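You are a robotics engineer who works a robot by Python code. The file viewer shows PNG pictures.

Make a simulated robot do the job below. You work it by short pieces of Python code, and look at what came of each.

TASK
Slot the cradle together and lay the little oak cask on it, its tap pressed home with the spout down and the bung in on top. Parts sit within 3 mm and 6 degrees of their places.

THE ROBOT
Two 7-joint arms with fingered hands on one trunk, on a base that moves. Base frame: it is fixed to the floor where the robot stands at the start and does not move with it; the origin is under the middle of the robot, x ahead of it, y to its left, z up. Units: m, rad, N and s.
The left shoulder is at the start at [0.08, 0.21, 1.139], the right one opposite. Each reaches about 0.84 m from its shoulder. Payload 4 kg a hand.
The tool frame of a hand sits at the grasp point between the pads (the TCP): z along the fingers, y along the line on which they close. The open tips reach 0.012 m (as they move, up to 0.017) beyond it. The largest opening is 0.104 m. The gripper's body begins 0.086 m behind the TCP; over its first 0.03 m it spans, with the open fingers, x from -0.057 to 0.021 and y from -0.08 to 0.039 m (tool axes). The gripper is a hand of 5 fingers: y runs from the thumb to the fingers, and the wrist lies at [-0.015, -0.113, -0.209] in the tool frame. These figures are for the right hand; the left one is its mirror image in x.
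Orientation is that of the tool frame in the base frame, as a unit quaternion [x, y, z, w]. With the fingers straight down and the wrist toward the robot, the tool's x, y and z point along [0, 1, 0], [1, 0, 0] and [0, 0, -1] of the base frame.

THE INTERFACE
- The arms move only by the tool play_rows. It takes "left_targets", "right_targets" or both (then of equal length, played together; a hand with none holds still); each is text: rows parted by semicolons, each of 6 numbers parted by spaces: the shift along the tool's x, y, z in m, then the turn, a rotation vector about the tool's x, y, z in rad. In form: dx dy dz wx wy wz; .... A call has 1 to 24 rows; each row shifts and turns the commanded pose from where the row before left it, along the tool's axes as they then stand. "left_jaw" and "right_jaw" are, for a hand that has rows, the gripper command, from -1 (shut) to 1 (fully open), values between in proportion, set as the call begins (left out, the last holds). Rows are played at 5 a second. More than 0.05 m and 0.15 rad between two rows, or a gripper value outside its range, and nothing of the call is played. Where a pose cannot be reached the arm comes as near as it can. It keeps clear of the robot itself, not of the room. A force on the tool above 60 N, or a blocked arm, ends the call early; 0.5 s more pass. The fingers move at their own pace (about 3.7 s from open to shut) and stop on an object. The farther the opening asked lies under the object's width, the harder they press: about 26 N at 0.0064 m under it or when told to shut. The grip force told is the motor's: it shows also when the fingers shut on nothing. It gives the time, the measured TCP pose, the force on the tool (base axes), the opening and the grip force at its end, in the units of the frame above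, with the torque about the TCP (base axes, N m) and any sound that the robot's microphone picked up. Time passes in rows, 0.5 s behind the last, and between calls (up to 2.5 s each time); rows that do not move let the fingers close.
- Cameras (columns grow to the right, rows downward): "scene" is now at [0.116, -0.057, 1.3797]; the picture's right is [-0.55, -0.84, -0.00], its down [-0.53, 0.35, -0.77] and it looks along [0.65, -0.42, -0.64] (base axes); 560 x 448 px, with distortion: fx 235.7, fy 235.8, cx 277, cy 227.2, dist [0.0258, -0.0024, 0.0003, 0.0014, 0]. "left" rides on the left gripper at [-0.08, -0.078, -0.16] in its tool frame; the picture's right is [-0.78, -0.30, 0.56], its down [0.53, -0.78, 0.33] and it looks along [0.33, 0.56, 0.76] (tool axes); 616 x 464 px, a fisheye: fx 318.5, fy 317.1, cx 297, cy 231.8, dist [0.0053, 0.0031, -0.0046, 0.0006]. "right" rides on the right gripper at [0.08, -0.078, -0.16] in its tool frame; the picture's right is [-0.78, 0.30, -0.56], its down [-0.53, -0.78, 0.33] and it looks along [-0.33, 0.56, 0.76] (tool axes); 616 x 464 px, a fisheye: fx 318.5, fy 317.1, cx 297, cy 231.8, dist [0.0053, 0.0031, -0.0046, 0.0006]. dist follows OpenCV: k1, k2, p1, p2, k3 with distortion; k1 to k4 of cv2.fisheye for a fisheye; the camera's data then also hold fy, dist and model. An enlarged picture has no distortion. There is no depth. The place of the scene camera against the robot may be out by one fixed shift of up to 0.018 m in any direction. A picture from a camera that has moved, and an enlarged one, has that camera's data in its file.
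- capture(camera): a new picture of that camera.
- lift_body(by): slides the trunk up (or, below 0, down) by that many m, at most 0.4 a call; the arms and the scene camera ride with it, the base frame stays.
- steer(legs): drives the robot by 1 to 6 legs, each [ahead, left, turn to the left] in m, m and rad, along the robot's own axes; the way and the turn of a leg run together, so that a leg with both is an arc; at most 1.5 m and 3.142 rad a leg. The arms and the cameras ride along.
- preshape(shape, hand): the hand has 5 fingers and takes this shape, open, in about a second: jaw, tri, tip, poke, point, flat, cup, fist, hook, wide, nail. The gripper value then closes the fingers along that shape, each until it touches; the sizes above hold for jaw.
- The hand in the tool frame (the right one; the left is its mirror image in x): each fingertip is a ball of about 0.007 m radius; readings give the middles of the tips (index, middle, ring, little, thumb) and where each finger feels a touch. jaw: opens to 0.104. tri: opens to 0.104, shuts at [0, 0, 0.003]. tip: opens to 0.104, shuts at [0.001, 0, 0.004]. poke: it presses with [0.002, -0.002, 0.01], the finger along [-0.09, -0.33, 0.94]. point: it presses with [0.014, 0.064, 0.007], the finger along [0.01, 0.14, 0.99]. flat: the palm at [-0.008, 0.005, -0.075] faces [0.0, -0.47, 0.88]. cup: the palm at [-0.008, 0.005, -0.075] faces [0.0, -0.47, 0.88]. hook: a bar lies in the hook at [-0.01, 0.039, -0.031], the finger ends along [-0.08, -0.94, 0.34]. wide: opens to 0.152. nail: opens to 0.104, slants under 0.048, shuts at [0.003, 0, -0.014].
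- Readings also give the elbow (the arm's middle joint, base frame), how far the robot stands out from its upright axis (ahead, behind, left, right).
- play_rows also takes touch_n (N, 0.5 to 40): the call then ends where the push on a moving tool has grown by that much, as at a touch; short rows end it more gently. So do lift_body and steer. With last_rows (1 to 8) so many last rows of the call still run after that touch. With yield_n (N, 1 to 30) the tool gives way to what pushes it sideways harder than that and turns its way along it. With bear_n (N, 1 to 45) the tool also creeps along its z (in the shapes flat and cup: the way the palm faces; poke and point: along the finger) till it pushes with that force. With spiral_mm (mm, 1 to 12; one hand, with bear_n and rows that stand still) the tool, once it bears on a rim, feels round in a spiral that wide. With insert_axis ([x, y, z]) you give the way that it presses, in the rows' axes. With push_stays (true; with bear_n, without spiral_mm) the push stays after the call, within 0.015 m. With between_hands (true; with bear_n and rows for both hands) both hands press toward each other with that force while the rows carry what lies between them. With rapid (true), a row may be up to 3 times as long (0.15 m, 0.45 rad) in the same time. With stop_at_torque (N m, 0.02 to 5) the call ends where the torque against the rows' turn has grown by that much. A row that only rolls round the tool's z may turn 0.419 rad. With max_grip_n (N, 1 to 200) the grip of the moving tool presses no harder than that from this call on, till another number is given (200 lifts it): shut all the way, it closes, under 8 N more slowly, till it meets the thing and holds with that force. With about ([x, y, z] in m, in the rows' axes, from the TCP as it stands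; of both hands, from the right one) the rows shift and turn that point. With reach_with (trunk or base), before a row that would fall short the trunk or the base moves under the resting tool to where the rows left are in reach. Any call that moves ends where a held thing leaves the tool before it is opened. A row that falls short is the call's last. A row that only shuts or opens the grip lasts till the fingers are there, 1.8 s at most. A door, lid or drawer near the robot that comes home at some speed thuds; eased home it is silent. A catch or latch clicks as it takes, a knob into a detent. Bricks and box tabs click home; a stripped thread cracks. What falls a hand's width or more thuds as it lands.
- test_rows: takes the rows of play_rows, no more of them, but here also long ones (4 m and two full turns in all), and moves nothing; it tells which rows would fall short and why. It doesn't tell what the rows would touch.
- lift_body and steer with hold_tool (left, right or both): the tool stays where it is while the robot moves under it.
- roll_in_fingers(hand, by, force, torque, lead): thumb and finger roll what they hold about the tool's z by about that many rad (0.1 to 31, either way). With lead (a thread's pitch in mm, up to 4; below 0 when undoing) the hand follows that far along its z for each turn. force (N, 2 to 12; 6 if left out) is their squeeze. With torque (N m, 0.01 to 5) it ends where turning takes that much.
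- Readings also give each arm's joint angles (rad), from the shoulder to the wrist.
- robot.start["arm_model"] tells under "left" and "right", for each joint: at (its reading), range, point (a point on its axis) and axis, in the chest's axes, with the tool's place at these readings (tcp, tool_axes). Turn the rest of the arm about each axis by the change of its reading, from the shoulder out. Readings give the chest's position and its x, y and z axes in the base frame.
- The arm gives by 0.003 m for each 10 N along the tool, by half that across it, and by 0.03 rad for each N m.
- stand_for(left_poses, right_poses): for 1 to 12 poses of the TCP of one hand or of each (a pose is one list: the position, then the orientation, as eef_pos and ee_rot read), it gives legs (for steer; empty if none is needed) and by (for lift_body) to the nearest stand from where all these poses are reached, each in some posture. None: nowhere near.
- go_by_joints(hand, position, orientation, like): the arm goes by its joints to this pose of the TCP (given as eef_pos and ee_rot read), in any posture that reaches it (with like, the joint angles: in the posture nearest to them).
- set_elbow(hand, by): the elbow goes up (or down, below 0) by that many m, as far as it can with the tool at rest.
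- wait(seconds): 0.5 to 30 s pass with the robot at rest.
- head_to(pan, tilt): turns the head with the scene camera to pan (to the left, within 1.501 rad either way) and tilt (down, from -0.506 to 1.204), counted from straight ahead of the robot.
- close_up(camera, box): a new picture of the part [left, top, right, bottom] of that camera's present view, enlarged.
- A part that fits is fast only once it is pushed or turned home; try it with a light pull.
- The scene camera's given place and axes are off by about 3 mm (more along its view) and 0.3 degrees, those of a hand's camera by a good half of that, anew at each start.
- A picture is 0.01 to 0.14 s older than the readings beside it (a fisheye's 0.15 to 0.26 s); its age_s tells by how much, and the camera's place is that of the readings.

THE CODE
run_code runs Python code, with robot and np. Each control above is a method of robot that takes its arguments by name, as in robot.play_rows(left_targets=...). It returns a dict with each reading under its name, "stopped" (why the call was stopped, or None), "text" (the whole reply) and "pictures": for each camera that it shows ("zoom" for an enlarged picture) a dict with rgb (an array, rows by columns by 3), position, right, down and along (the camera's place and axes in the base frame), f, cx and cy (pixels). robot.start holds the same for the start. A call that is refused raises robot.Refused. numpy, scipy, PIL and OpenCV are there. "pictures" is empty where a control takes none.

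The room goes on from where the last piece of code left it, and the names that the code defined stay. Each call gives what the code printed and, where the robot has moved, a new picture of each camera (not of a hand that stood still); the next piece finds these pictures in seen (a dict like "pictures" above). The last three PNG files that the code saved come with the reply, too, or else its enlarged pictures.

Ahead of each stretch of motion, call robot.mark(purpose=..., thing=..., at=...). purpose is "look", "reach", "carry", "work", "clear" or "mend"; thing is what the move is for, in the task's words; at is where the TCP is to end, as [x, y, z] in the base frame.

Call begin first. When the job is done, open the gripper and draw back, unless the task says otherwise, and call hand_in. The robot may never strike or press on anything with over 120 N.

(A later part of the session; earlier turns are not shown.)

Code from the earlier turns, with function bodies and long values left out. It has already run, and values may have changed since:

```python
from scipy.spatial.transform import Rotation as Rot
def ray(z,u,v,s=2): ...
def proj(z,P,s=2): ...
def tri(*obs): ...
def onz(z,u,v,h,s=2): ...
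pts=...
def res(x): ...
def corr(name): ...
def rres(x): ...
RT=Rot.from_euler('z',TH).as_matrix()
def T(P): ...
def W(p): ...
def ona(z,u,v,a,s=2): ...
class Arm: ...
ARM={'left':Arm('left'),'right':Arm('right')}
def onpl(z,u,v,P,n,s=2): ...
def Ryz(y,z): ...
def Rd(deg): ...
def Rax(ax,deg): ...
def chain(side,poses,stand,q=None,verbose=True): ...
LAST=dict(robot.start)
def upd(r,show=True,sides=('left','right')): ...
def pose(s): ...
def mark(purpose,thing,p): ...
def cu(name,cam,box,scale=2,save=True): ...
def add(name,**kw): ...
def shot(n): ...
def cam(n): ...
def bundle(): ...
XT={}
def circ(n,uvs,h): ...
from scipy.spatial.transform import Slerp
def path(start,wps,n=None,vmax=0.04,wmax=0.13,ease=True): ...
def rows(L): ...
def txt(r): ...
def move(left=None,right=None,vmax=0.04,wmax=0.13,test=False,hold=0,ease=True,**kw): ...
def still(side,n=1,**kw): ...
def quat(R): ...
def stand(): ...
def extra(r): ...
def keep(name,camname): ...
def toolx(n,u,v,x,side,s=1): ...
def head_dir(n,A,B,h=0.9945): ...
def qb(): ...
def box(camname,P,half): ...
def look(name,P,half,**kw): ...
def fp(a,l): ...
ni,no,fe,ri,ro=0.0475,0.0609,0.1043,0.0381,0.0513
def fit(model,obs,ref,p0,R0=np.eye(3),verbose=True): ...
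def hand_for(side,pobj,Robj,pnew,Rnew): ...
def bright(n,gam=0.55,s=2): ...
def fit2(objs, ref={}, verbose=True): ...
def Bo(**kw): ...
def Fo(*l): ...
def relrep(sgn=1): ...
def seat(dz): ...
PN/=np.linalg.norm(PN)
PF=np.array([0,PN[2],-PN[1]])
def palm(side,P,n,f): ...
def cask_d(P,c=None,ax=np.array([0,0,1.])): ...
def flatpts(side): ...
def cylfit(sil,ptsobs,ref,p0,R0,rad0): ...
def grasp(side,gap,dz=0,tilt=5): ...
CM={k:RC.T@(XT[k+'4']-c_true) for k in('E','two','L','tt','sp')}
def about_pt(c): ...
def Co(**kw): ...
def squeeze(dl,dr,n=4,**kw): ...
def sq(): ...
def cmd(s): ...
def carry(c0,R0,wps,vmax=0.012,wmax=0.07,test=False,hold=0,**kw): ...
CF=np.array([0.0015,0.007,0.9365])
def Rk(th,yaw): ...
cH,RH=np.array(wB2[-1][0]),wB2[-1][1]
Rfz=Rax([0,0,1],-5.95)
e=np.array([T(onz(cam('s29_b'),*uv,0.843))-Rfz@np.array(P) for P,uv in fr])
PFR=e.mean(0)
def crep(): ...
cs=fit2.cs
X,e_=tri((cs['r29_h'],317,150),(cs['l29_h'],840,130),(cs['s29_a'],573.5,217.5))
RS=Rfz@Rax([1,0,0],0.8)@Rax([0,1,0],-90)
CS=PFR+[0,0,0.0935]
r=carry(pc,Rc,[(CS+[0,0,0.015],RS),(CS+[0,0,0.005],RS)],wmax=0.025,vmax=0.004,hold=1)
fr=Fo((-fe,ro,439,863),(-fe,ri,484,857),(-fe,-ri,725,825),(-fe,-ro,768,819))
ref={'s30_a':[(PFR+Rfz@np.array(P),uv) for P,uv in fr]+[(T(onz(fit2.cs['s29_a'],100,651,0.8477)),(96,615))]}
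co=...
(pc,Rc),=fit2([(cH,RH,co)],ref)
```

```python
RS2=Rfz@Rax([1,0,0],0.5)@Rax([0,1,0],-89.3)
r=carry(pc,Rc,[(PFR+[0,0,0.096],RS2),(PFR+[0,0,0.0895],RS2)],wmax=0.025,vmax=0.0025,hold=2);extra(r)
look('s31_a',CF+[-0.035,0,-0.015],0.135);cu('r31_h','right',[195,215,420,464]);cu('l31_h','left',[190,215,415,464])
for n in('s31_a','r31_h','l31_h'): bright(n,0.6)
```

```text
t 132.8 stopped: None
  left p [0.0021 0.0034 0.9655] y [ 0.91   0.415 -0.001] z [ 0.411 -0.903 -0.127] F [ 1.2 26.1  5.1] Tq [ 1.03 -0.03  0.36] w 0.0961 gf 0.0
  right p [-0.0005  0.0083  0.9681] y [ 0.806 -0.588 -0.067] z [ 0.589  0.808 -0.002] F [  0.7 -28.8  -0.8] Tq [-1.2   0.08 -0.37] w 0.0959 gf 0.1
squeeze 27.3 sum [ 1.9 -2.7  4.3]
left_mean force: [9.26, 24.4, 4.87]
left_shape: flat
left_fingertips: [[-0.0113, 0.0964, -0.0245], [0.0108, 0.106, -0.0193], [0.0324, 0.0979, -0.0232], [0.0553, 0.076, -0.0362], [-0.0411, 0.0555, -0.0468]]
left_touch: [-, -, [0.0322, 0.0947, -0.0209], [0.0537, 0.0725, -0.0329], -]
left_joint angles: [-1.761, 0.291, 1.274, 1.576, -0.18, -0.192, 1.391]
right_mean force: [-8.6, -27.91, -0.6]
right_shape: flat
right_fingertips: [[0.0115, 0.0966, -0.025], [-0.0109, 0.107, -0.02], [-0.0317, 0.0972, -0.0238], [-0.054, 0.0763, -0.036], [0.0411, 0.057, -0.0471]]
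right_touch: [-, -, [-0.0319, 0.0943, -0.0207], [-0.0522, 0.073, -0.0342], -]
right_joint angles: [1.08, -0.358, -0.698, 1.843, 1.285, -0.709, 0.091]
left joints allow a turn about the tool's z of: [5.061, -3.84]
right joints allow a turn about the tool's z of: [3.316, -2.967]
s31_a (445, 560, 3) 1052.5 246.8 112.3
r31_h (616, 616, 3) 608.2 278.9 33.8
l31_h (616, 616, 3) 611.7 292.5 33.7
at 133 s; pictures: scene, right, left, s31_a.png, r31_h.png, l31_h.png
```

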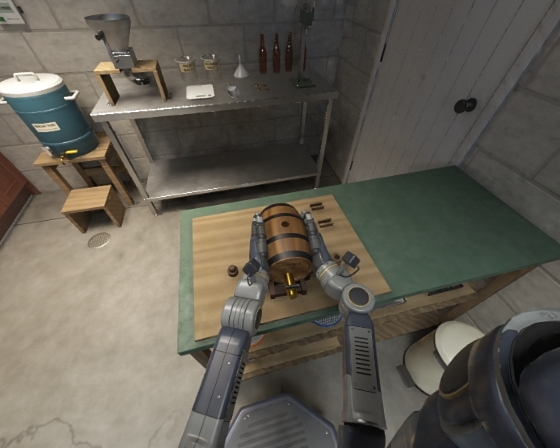

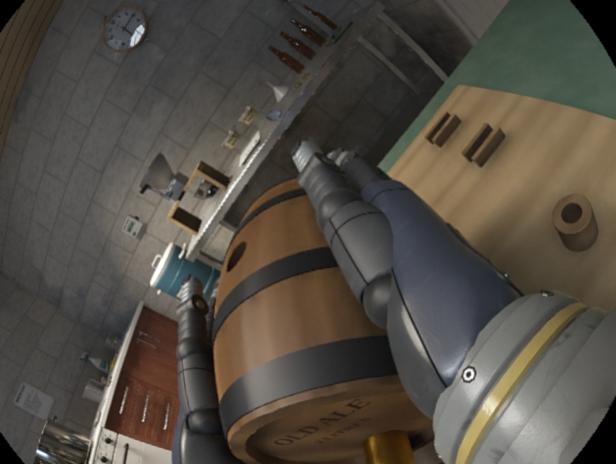

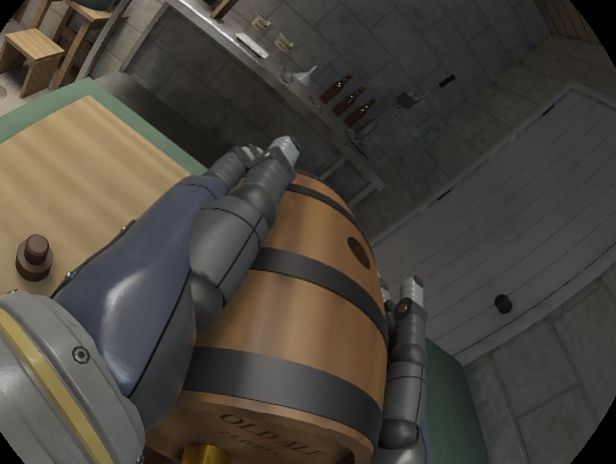

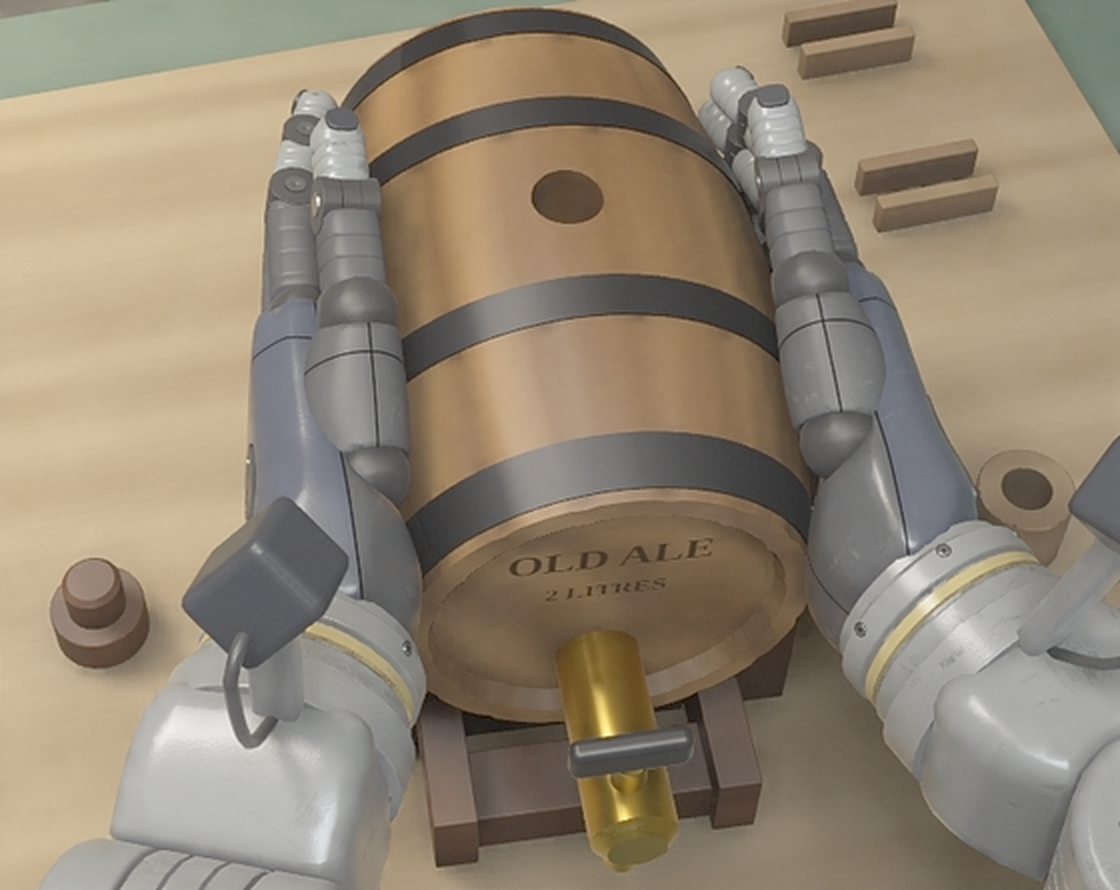

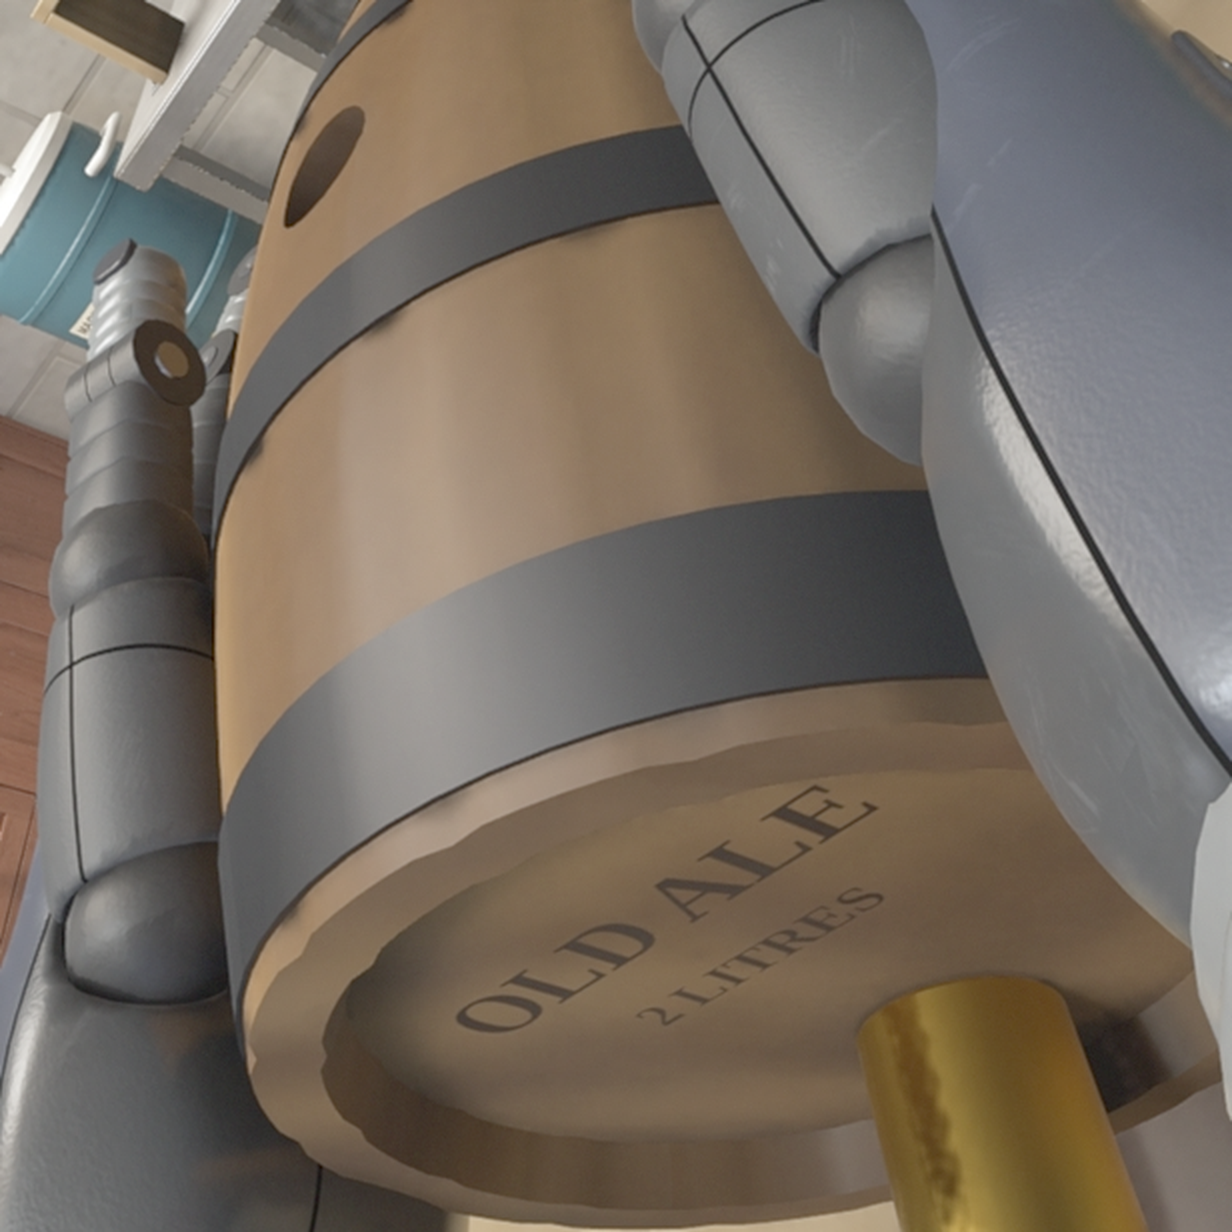

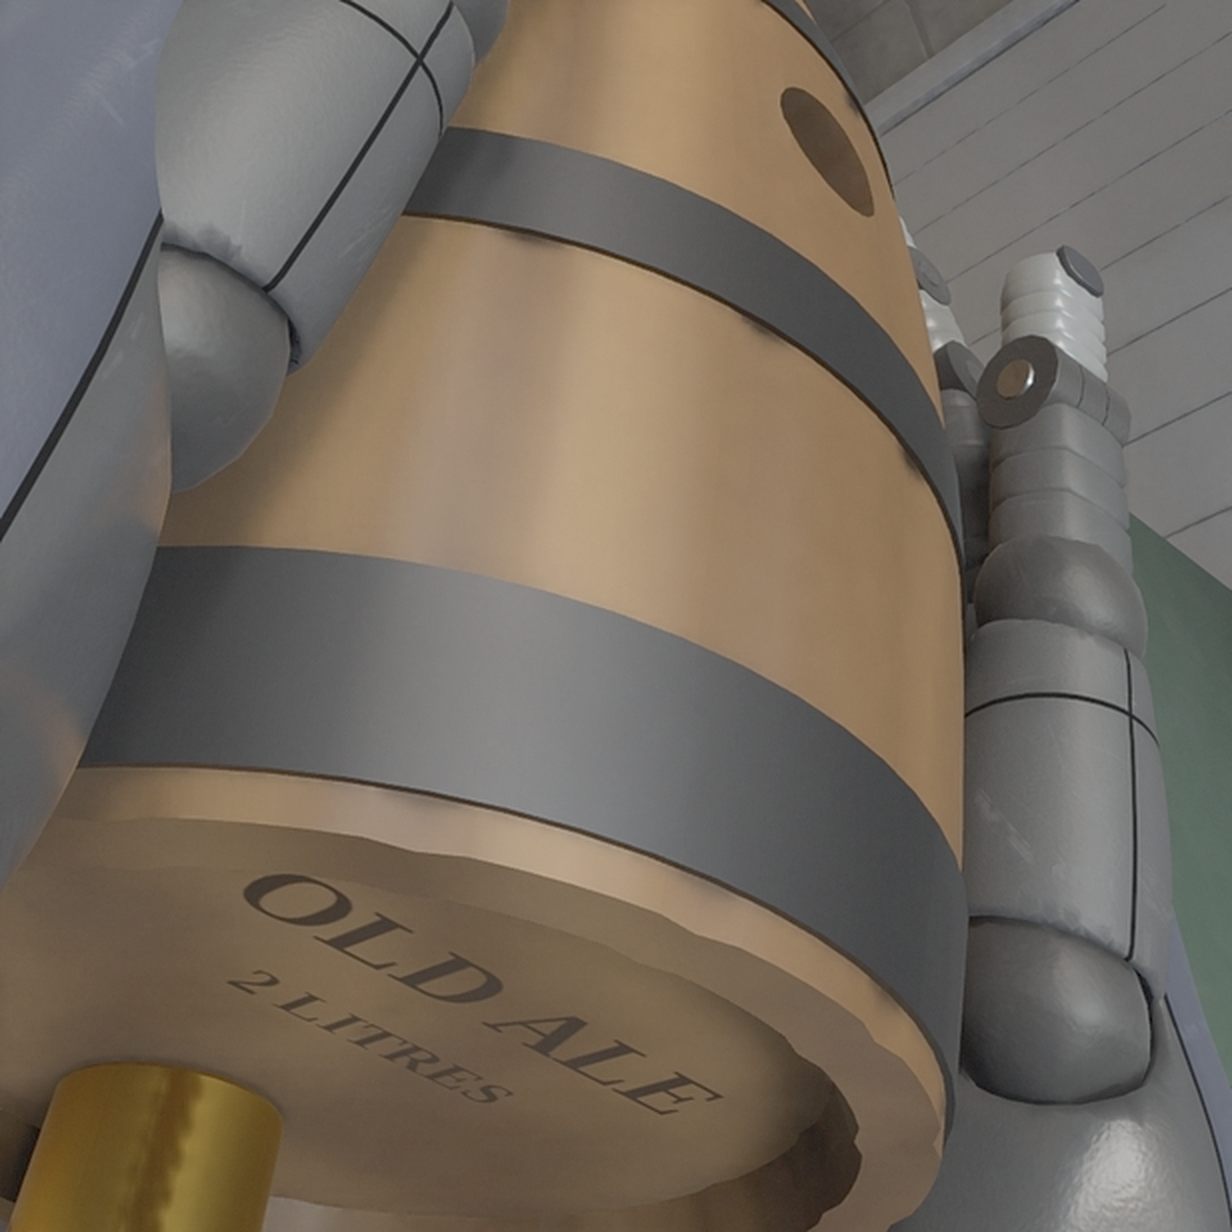

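```python
fr=Fo((-fe,ro,432,826),(-fe,ri,477,820),(-fe,-ri,718,788),(-fe,-ro,762,782))
ref={'s31_a':[(PFR+Rfz@np.array(P),uv) for P,uv in fr]}
co={'r31_h':Co(E=(879,805),two=(668,1027),L=(558,1007),bh=(324,167)),'l31_h':Co(E=(671,1117),two=(227,984),L=(314,937),bh=(827,152)),'s31_a':Co(E=(711,555),two=(546,602),L=(548,574),bh=(567,196),tt=(635,851))}
(pc,Rc),=fit2([(cH,RH,co)],ref);crep()
print(T(onz(fit2.cs['s31_a'],91,578,0.8477)),XT['bungtop'])
```

```text
obj 0 [0.0007 0.0061 0.9364] [2.05 0.27 0.33]
rms 0.76 max 2.5 {'l31': array([-0.3, -1.5,  0.6, -0.4, -0.1, -0.9]), 'r31': array([-0.7, -0.9, -0.1, -0.3, -0.1, -0.5]), 's31': array([ 0. ,  0.1, -0.4, -1.1,  1.3,  1.3])}
rel frame [-0.     -0.0004  0.0934] rot [2.0149 0.4858 0.3338]
left toolx 0.0292 f 0.031 n 0.0692
right toolx -0.0314 f 0.0342 n 0.0656
[0.0134 0.1604 0.8477] [0.0138 0.1615 0.8477]
at 133 s; pictures: none, as the robot has not moved
```

```python
mark('clear','the cask',pose('right')[0]+[0,-0.03,0])
RR={}
for s,sg in(('left',1),('right',-1)):
    p,R=pose(s);o=sg*Rfz[:,1]
    steps=[o*0.004+[0,0,0.0003 if s=='left' else 0]]*5+[o*0.007,o*0.01,o*0.01]
    RR[s]=[np.r_[R.T@d,0,0,0] for d in steps]
r=upd(robot.play_rows(left_targets=txt(RR['left']),right_targets=txt(RR['right'])));extra(r)
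look('s32_a',CF+[-0.035,0,-0.015],0.135);look('r32_h',CS+[-0.03,0,0.0],0.085);look('l32_h',CS+[-0.03,0,0.0],0.085)
for n in('s32_a','r32_h','l32_h'): bright(n,0.6)
```

```text
t 135.0 stopped: None
  left p [0.0002 0.0338 0.9647] y [ 0.922  0.386 -0.022] z [ 0.382 -0.919 -0.098] F [-0.3 -0.5 -0.4] Tq [-0.03 -0.02 -0.02] w 0.0961 gf 0.0
  right p [-0.0043 -0.0153  0.9684] y [ 0.834 -0.544 -0.095] z [0.549 0.835 0.036] F [ 1.   0.  -0.6] Tq [-0.02 -0.02  0.  ] w 0.0959 gf 0.1
left_shape: flat
left_fingertips: [[-0.0113, 0.0964, -0.0245], [0.0108, 0.106, -0.0193], [0.0329, 0.0973, -0.0233], [0.0553, 0.076, -0.0362], [-0.0411, 0.0555, -0.0468]]
left_joint angles: [-1.717, 0.124, 1.196, 1.628, -0.03, -0.192, 1.443]
right_shape: flat
right_fingertips: [[0.0115, 0.0966, -0.025], [-0.0109, 0.107, -0.02], [-0.0331, 0.0965, -0.0242], [-0.0535, 0.0731, -0.0325], [0.0411, 0.057, -0.0471]]
right_joint angles: [1.101, -0.288, -0.627, 1.805, 1.367, -0.84, 0.119]
left joints allow a turn about the tool's z of: [5.236, -3.665]
right joints allow a turn about the tool's z of: [3.316, -2.967]
s32_a (445, 560, 3) 1052.5 244.5 112.3
r32_h (616, 616, 3) 557.7 263.2 40.2
l32_h (616, 616, 3) 575.0 295.5 26.9
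at 135 s; pictures: scene, right, left, s32_a.png, r32_h.png, l32_h.png
```

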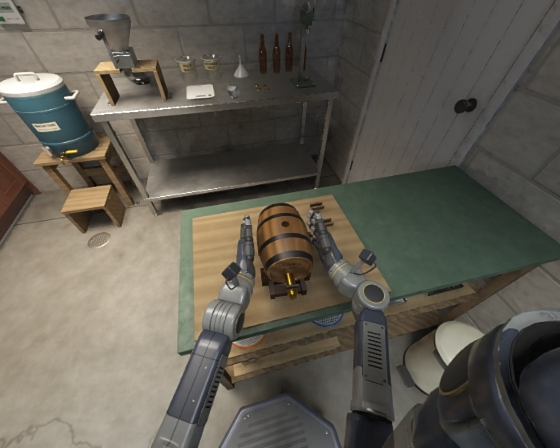

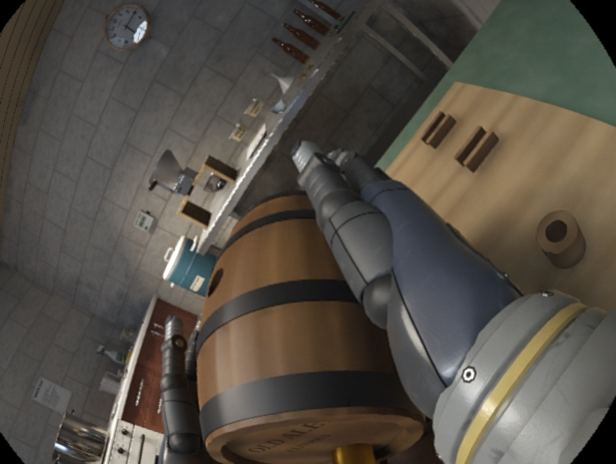

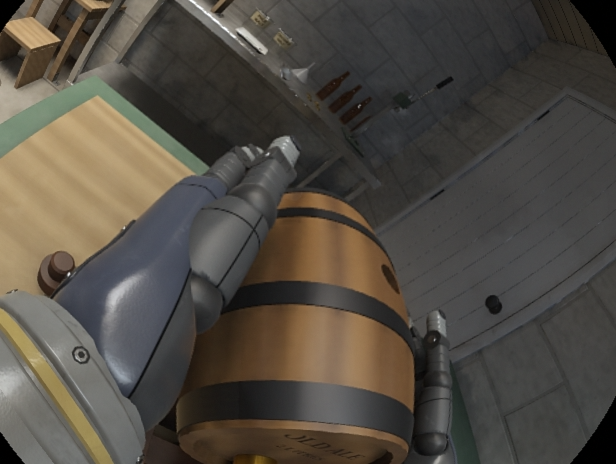

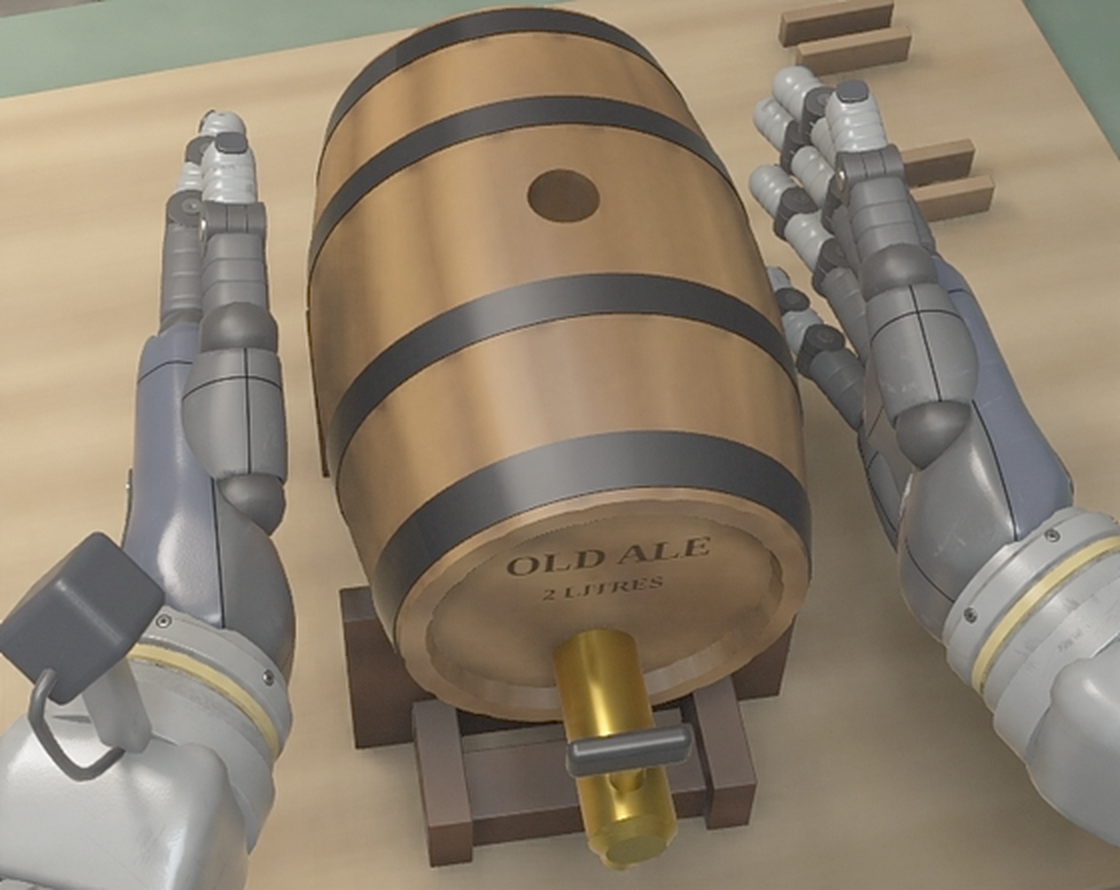

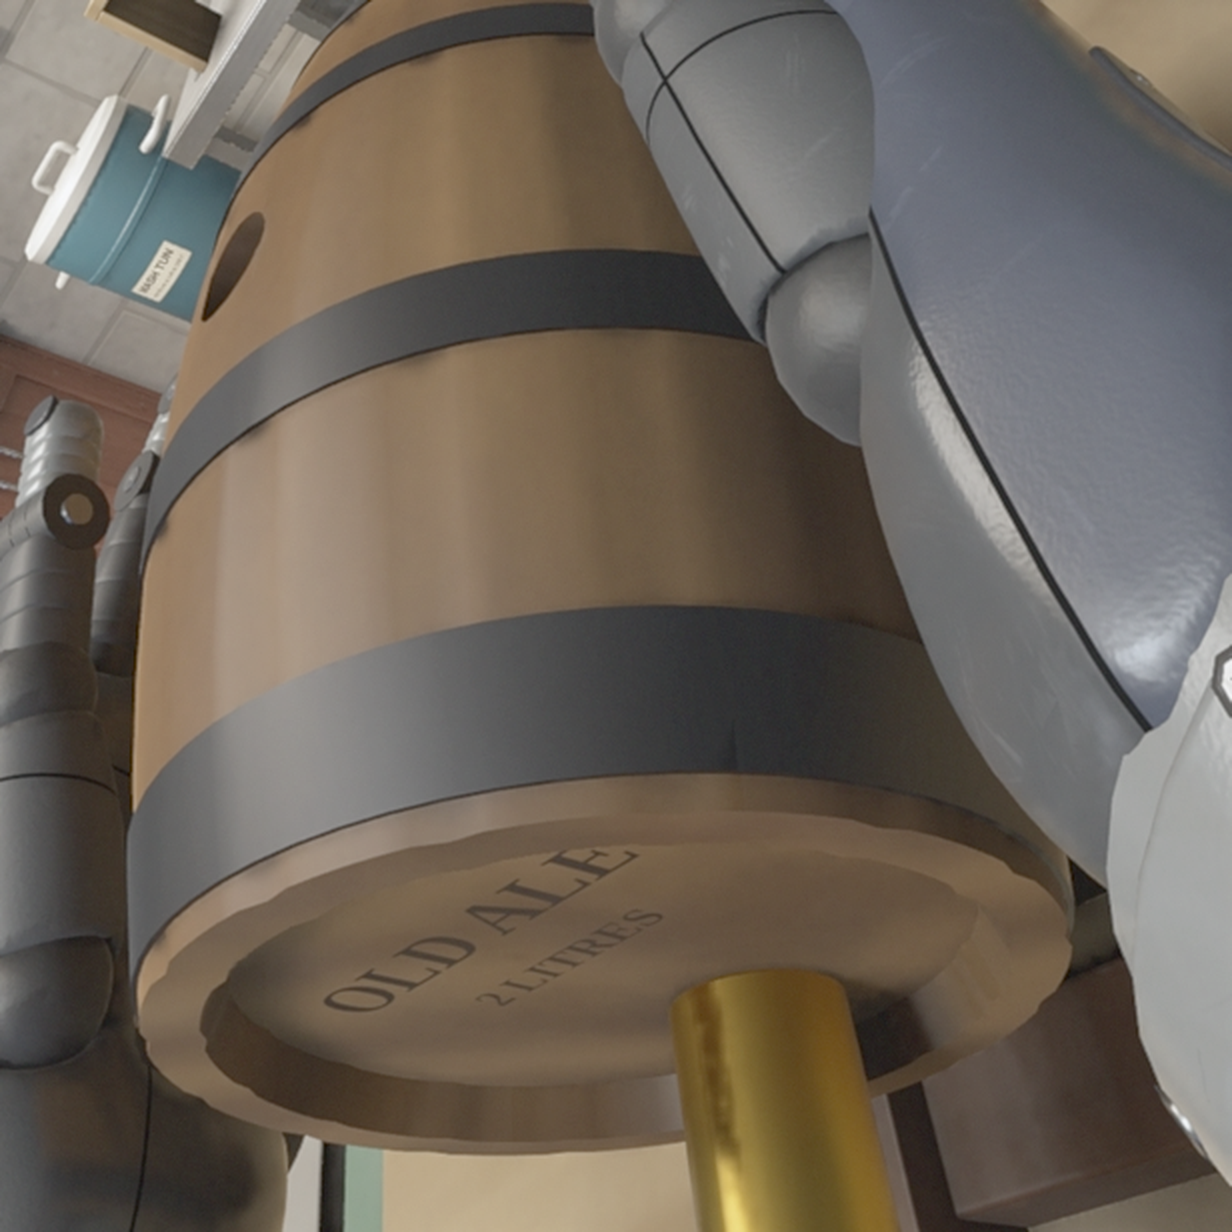

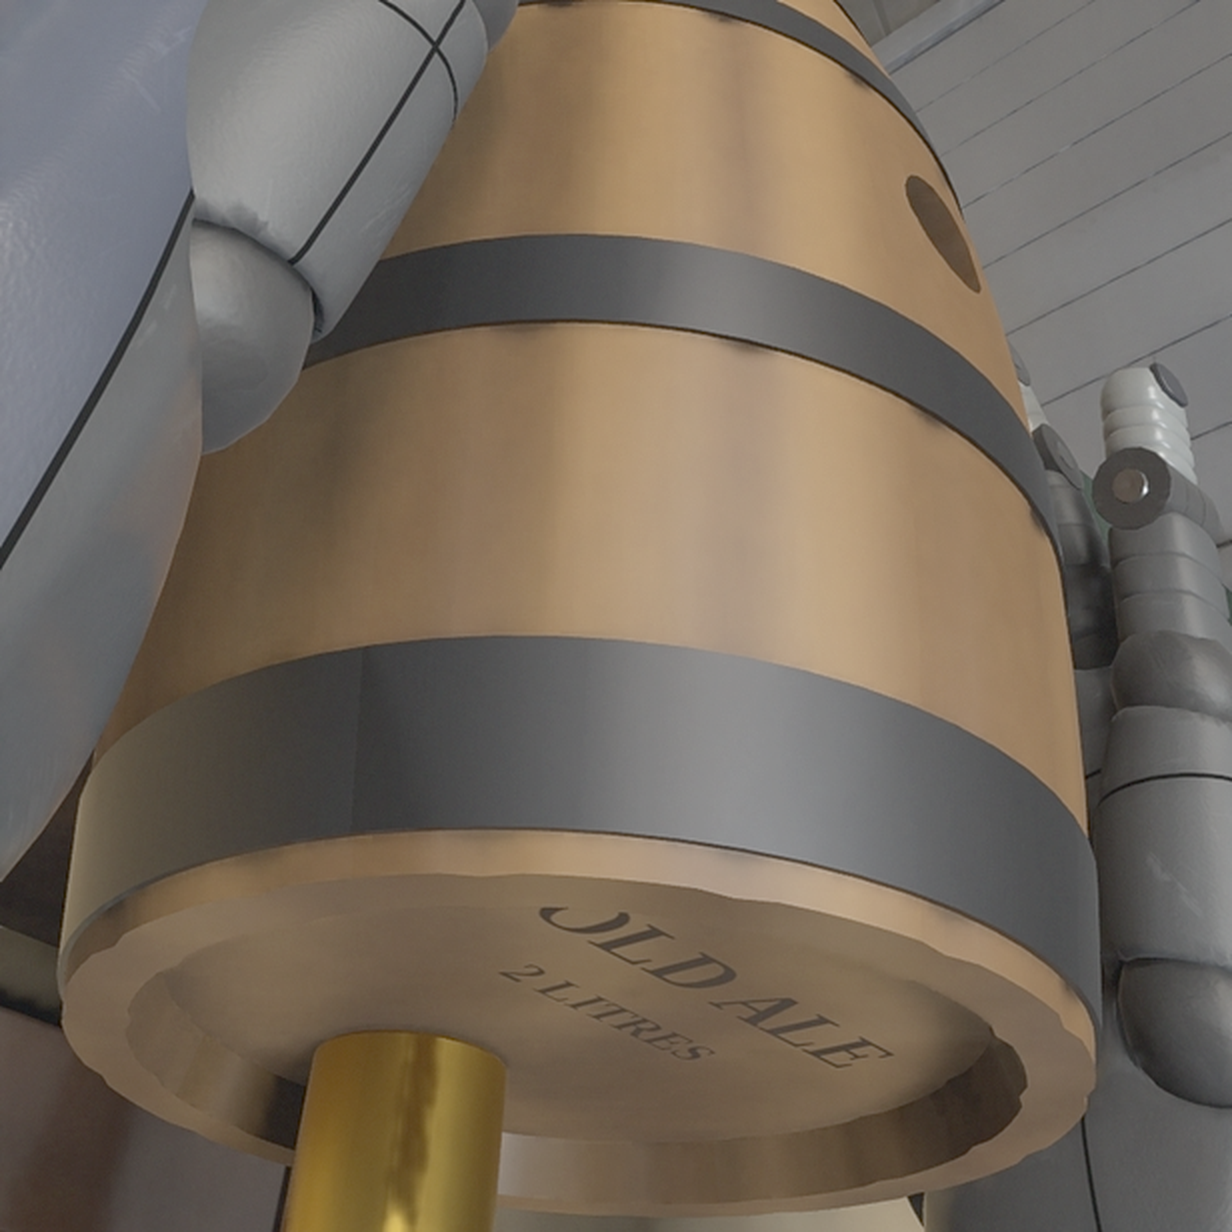

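```python
print(pose('left')); print(pose('right'))
from PIL import Image
for c in ['scene','left','right']:
    r=robot.capture(camera=c)
    Image.fromarray(r['pictures'][c]['rgb']).save(f'now_{c}.png')
```

```text
(array([0.0002, 0.0338, 0.9647]), array([[-0.0577,  0.9223,  0.3822],
       [ 0.0817,  0.3859, -0.9189],
       [-0.995 , -0.0218, -0.0976]]))
(array([-0.0043, -0.0153,  0.9684]), array([[ 0.0602,  0.8335,  0.5492],
       [-0.082 , -0.5442,  0.8349],
       [ 0.9948, -0.0953,  0.0357]]))
at 135 s; pictures: now_scene.png, now_left.png, now_right.png
```

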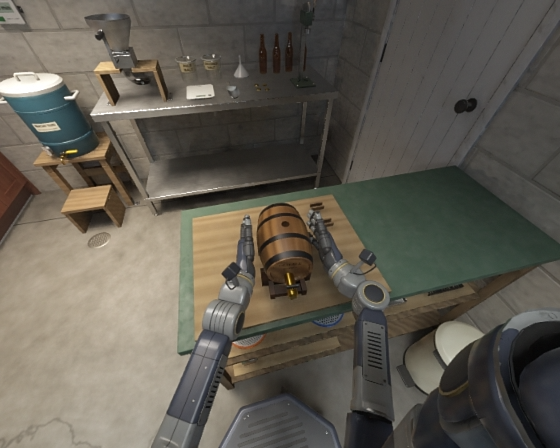

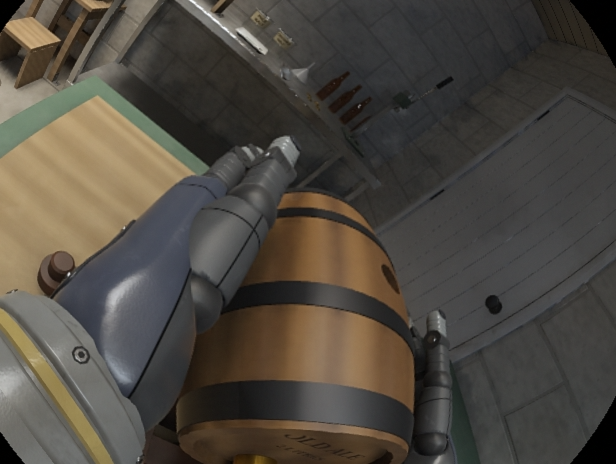

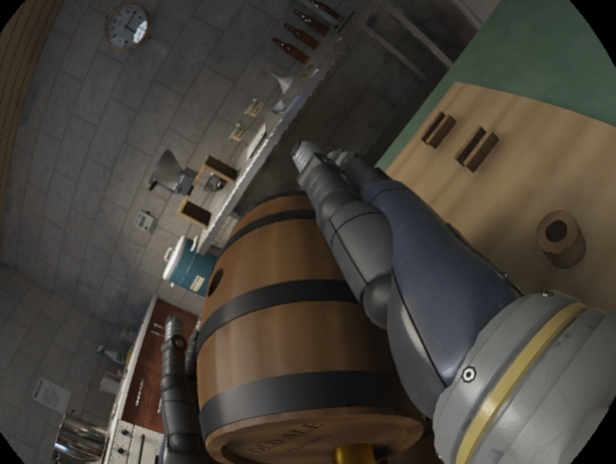

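```python
z=cu('l33_b','left',[20,235,100,305])
z=look('s33_h',pc+Rc@CM['bh'],0.06) if False else None
print(stand(), LAST.keys())
print(ARM['left'].rng, ARM['right'].rng)
```

```text
l33_b (616, 616, 3) 1235.5 1492.3 102.5
(np.float64(-0.5005760601019215), np.float64(0.14261818269615517), 0, np.float64(1.22)) dict_keys(['stopped', 'text', 'clock', 'left_eef_pos', 'left_ee_rot', 'left_contact_force', 'left_torque', 'left_gripper_width', 'left_finger_force', 'left_shape', 'left_fingertips', 'left_joint angles', 'left_elbow', 'right_eef_pos', 'right_ee_rot', 'right_contact_force', 'right_torque', 'right_gripper_width', 'right_finger_force', 'right_shape', 'right_fingertips', 'right_joint angles', 'right_elbow', 'trunk travel left (down, up)', 'robot x, y, heading', 'stands out', 'chest position', 'chest axes', 'head pan, tilt', 'pictures', 'arm_model', "left joints allow a turn about the tool's z of", 'left_mean force', 'left_touch', 'right_mean force', "right joints allow a turn about the tool's z of", 'right_touch', 'stopped in row 7 (right hand)', 'stopped in row 6 (right hand)', 'stopped in row 9 (right hand)', 'heard', 'stopped in row 14 (right hand)'])
[[-1.8675  1.8675]
 [-1.1519  2.1642]
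 [-2.5656  2.5656]
 [ 0.0349  2.5656]
 [-2.8623  2.8623]
 [-2.0071  2.0071]
 [-3.002   3.002 ]] [[-1.8675  1.8675]
 [-1.1519  2.1642]
 [-2.5656  2.5656]
 [ 0.0349  2.5656]
 [-2.8623  2.8623]
 [-2.0071  2.0071]
 [-3.002   3.002 ]]
at 135 s; pictures: l33_b.png
```

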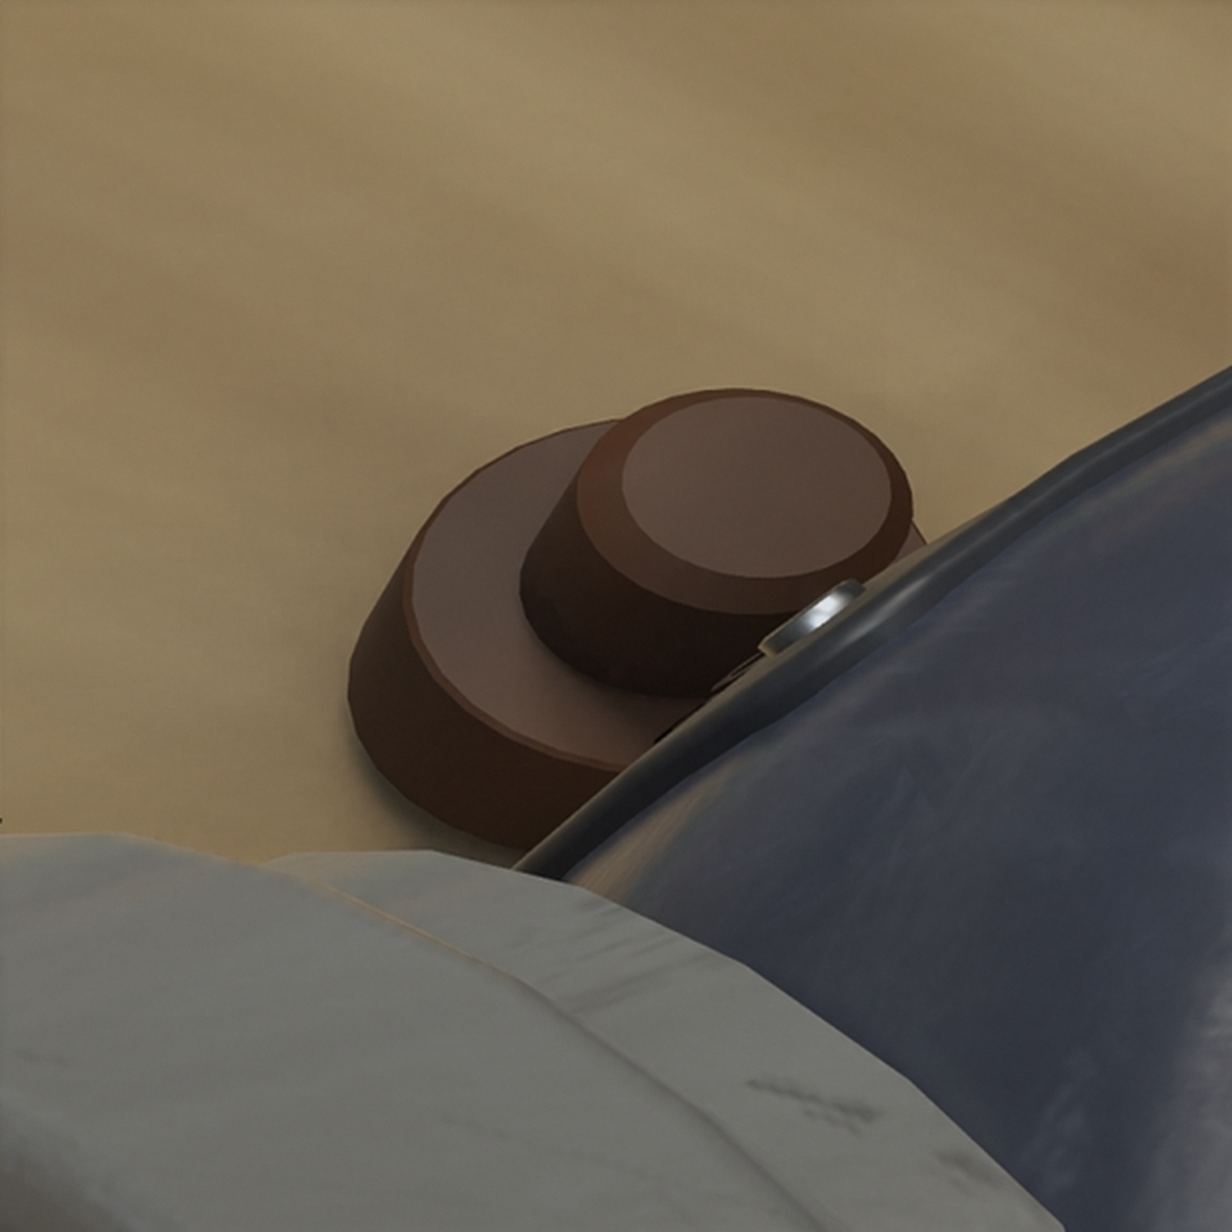

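```python
def cloud(side,shape,w=0.104):
    P=[]
    if shape=='flat':
        f=np.array([0,.88,.47]);n=np.array([0,-.47,.88]);c=np.array([0,0.005,-0.075])
        for x in np.linspace(-0.061,0.049,8):
            for s in np.linspace(-0.08,0.125,12):
                for d in(0.005,-0.03): P.append(c+[x,0,0]+f*s+n*d)
    else:
        h=w/2
        for x in np.linspace(-0.058,0.024,6):
            for y in np.linspace(-0.068,0.06,6):
                for z in(-0.04,-0.086,-0.129): P.append([x,y,z])
        for x in(-0.02,0,0.024):
            for y in(-h-0.016,h+0.022):
                for z in(0.017,0,-0.02,-0.04): P.append([x,y,z])
    for dx in(-.025,.025):
        for dy in(-.025,.025):
            for dz in(-.025,.025): P.append([0.08+dx,-0.078+dy,-0.16+dz])
    for dx in(-.045,.045):
        for dy in(-.045,.045):
            for dz in(-.045,.045): P.append([-0.015+dx,-0.113+dy,-0.209+dz])
    P=np.array(P,float)
    if side=='left': P[:,0]*=-1
    return P
def clr(side,shape,start,wps,w=0.104):
    C=cloud(side,shape,w);out=[]
    for p,R in path(start,wps):
        Q=p+C@R.T;out.append((cask_d(Q,pc,Rc[:,2]).min(),Q[:,2].min()))
    out=np.array(out);print(side,shape,'cask mm',(out[:,0]*1000).round(0),'zmin',out[:,1].min().round(3))
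BG=np.array([0.0136,0.161,0.8477])
def mid(R0,R1,t): return Slerp([0,1],Rot.from_matrix([R0,R1]))(t).as_matrix()
pL,RL=pose('left');pR,RR_=pose('right')
L1=(np.array([0.005,0.150,0.955]),mid(RL,Rd(-45),0.45))
L2=(np.array([BG[0],BG[1],0.885]),Rd(-45))
L3=(np.array([BG[0],BG[1],0.843]),Rd(-45))
HO=np.array([-0.05,0.14,1.11])
RLh=Ryz([1,0,1],[0,-1,0]);RRh=Ryz([1,0,-1],[0,1,0])
L4=(HO,RLh)
R0w=(np.array([-0.012,-0.05,1.01]),mid(RR_,RRh,0.1))
R1=(np.array([-0.03,-0.03,1.10]),mid(RR_,RRh,0.35))
R2=(HO+[0,-0.075,0],RRh);R3=(HO+[0,-0.025,0],RRh)
BH=pc+Rc@CM['bh'];print(BH)
clr('left','flat',pose('left'),[L1]);clr('left','tri',L1,[L2,L3]);clr('left','tri',L1,[L2,L3],0.05)
clr('left','tri',L3,[(L3[0]+[0,0,.08],Rd(-45)),L4],0.02)
clr('right','flat',pose('right'),[R0w,R1]);clr('right','tri',R1,[R2,R3])
qL=np.array(LAST['left_joint angles']);qR=np.array(LAST['right_joint angles'])
chain('left',[('L1',*L1),('L2',*L2),('L3',*L3),('up',L3[0]+[0,0,.08],Rd(-45)),('L4',*L4),('back',HO+[0,.07,0],RLh)],stand(),q=qL)
q=chain('right',[('R1',*R1),('R2',*R2),('R3',*R3)],stand(),q=qR)
for hd in(-45,-20,0,30): chain('right',[(f'hov{hd}',BH+[0,0,.06],Rd(hd)),('in',BH+[0,0,.015],Rd(hd))],stand(),q=q)
move(left=[L1,L2,L3,(L3[0]+[0,0,.08],Rd(-45)),L4],test=True)
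move(right=[R0w,R1,R2,R3,(BH+[0,0,.06],Rd(0)),(BH+[0,0,.015],Rd(0))],test=True)
```

```text
[0.001  0.0035 1.008 ]
left flat cask mm [21. 30. 47. 61. 73. 81. 84. 85. 85.] zmin 0.903
left tri cask mm [53. 51. 45. 39. 33. 28. 27. 27. 23. 26. 28.] zmin 0.826
left tri cask mm [48. 47. 44. 40. 38. 36. 38. 38. 30. 28. 28.] zmin 0.826
left tri cask mm [ 28.  29.  28.  37.  42.  45.  55.  68.  84. 100. 108. 111. 113. 114. 115. 114. 114.] zmin 0.826
right flat cask mm [10. 26. 41. 40. 36. 35.] zmin 0.894
right tri cask mm [55. 51. 42. 31. 23. 22. 21. 23.] zmin 1.027
l L1         err   0.0 margin 0.80 j4 [-0.61  0.25  0.61  1.77  0.71 -1.17  0.02] elbow [-0.38  0.31  0.93]
l L2         err   0.0 margin 0.54 j6 [-0.4   0.48  0.17  1.55  0.25 -1.47 -0.51] elbow [-0.31  0.3   0.95]
l L3         err   0.0 margin 0.67 j6 [-0.32  0.41  0.07  1.48  0.29 -1.33 -0.52] elbow [-0.33  0.32  0.94]
l up         err   0.0 margin 0.45 j6 [-0.23  0.55 -0.06  1.59  0.32 -1.55 -0.41] elbow [-0.29  0.32  0.95]
l L4         err   0.0 margin 0.86 j4 [-0.21  0.13  0.22  1.71  1.9  -1.03 -0.61] elbow [-0.4   0.35  0.92]
l back       err   0.0 margin 0.75 j6 [-0.1   0.16  0.35  1.69  1.9  -1.26 -0.52] elbow [-0.39  0.34  0.92]
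r R1         err   0.0 margin 0.45 j4 [ 0.78  0.15 -0.3   2.12  1.09 -1.31  1.08] elbow [-0.41 -0.09  0.92]
r R2         err   0.0 margin 0.43 j6 [ 0.71  0.49 -0.53  1.98  1.26 -1.57  1.6 ] elbow [-0.33 -0.16  0.95]
r R3         err   0.0 margin 0.55 j4 [ 0.73  0.53 -0.75  2.02  1.19 -1.4   1.73] elbow [-0.33 -0.17  0.96]
r hov-45     err   0.0 margin 0.09 j6 [ 0.47  1.68 -1.46  1.7   1.09 -1.92  1.9 ] elbow [-0.17 -0.22  1.25]
r in         err   0.0 margin 0.16 j6 [ 0.47  1.61 -1.56  1.72  1.02 -1.85  1.95] elbow [-0.16 -0.22  1.23]
r hov-20     err   0.0 margin 0.29 j6 [ 0.63  1.59 -1.37  1.84  0.99 -1.72  1.47] elbow [-0.19 -0.26  1.22]
r in         err   0.0 margin 0.34 j6 [ 0.64  1.5  -1.47  1.86  0.88 -1.66  1.5 ] elbow [-0.19 -0.26  1.2 ]
r hov0       err   0.0 margin 0.45 j6 [ 0.74  1.49 -1.29  1.89  1.01 -1.56  1.05] elbow [-0.22 -0.28  1.19]
r in         err   0.0 margin 0.52 j6 [ 0.76  1.39 -1.4   1.9   0.88 -1.49  1.08] elbow [-0.22 -0.28  1.16]
r hov30      err   0.0 margin 0.59 j6 [ 0.82  1.34 -1.16  1.82  1.2  -1.42  0.35] elbow [-0.24 -0.29  1.14]
r in         err   0.0 margin 0.68 j6 [ 0.86  1.25 -1.27  1.83  1.11 -1.32  0.34] elbow [-0.25 -0.29  1.12]
31 every row is in reach
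left fingertips at the last pose, as now bent (base frame): [[0.724, -0.312, 1.186], [0.744, -0.325, 1.177], [0.754, -0.324, 1.155], [0.759, -0.312, 1.124], [0.685, -0.275, 1.178]]
25 every row is in reach
right fingertips at the last pose, as now bent (base frame): [[0.758, -0.48, 1.047], [0.76, -0.505, 1.042], [0.744, -0.523, 1.046], [0.715, -0.535, 1.055], [0.73, -0.44, 1.069]]
at 135 s; pictures: scene
```

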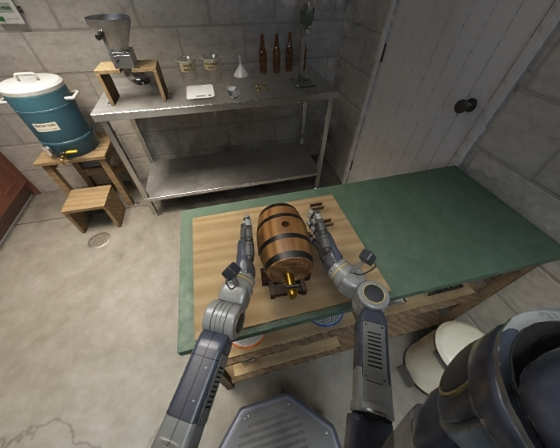

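```python
mark('reach','bung',L3[0])
r=move(left=[L1],right=[R0w,R1])
if not r['stopped']:
    r=upd(robot.preshape(shape='tri',hand='left'),sides=['left'])
    r=upd(robot.preshape(shape='tri',hand='right'),sides=['right'])
    extra(r)
```

```text
t 137.7 stopped: None
  left p [0.0058 0.1487 0.9548] y [ 0.969 -0.121  0.216] z [ 0.056 -0.745 -0.665] F [ 0.1  1.1 -0.3] Tq [-0.01  0.01  0.01] w 0.0961 gf 0.1
  right p [-0.031  -0.0311  1.0984] y [ 0.876 -0.357 -0.326] z [ 0.371  0.929 -0.021] F [-0.3 -0.5  0.4] Tq [-0.03  0.05  0.01] w 0.0959 gf 0.1
t 138.6 stopped: None
  left p [0.0055 0.1488 0.9548] y [ 0.969 -0.117  0.218] z [ 0.059 -0.745 -0.664] F [-0.3  0.3  0.5] Tq [-0.    0.01 -0.03] w 0.0963 gf 0.1
t 139.5 stopped: None
  right p [-0.0312 -0.0311  1.0985] y [ 0.876 -0.357 -0.323] z [ 0.37   0.929 -0.023] F [ 0.3 -0.2 -0.6] Tq [ 0.01 -0.01 -0.01] w 0.0997 gf 0.0
left_shape: tri
left_fingertips: [[-0.0086, 0.0585, 0.0036], [0.0085, 0.0603, 0.0027], [0.0248, -0.0074, -0.0553], [0.0369, -0.0076, -0.0617], [0.0005, -0.0602, 0.0024]]
left_joint angles: [-0.838, 0.302, 0.902, 1.768, 0.67, -1.215, -0.047]
right_shape: tri
right_fingertips: [[0.0087, 0.0595, 0.0031], [-0.009, 0.0601, 0.0029], [-0.0255, -0.0068, -0.0519], [-0.037, -0.0081, -0.057], [0.0093, -0.0542, 0.0035]]
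right_joint angles: [1.045, 0.155, -0.579, 2.129, 1.112, -1.274, 1.093]
at 140 s; pictures: scene, right, left
```

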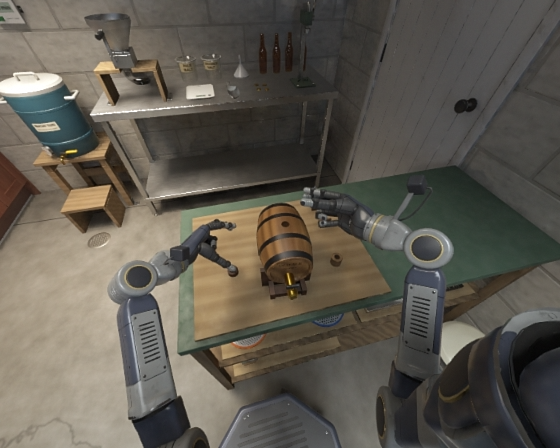

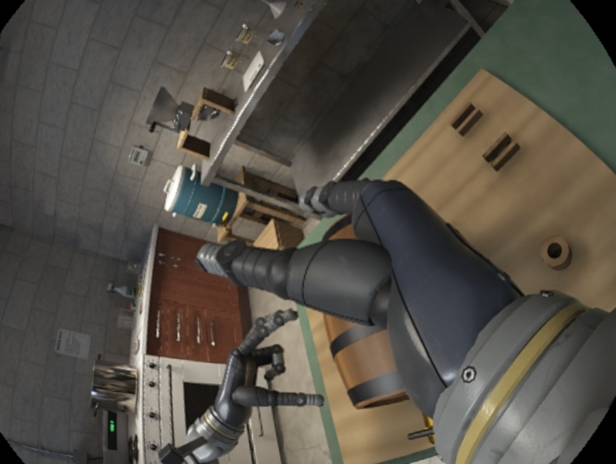

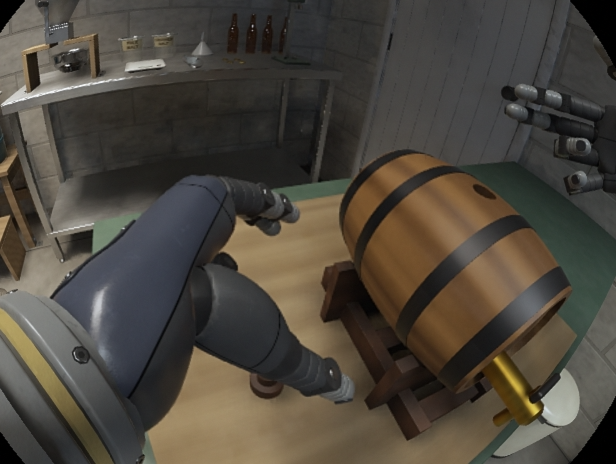

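```python
look('l34_c',pc+[0,0,-0.02],0.17,save=True)
L2=(np.array([BG[0],BG[1],0.875]),Rd(-45))
r=move(left=[L2],left_jaw=-1+2*0.04/0.104,hold=1)
extra(r)
z=look('l35_b',BG+[0,0,0.005],0.05)
z=look('s35_b',BG+[0,0,0.005],0.07)
print(proj(cam('l35_b'),W(BG)),proj(cam('s35_b'),W(BG)))
```

```text
l34_c (616, 616, 3) 213.3 158.4 158.4
t 141.7 stopped: None
  left p [0.0139 0.1595 0.8741] y [ 0.708 -0.707  0.001] z [ 0.003  0.002 -1.   ] F [-0.  -0.2 -0.4] Tq [0.01 0.03 0.03] w 0.041 gf 0.2
left_shape: tri
left_fingertips: [[-0.0091, 0.0269, 0.0035], [0.0088, 0.0266, 0.0031], [0.0254, -0.0075, -0.0562], [0.0357, -0.008, -0.0617], [0.0007, -0.0273, 0.0028]]
left_joint angles: [-0.648, 0.503, 0.517, 1.541, 0.141, -1.457, -0.648]
right_shape: tri
right_fingertips: [[0.009, 0.0582, 0.0032], [-0.008, 0.0598, 0.0045], [-0.0251, -0.0069, -0.0547], [-0.0361, -0.0081, -0.0624], [-0.0002, -0.0581, 0.0015]]
right_joint angles: [1.045, 0.154, -0.578, 2.129, 1.112, -1.274, 1.091]
left joints allow a turn about the tool's z of: [2.269, -3.142]
l35_b (616, 616, 3) 1177.5 196.3 33.5
s35_b (445, 560, 3) 2287.8 740.5 -123.9
[[639.3609 600.5808]] [[605.5078 526.3105]]
at 142 s; pictures: scene, right, left, l34_c.png, l35_b.png, s35_b.png
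```

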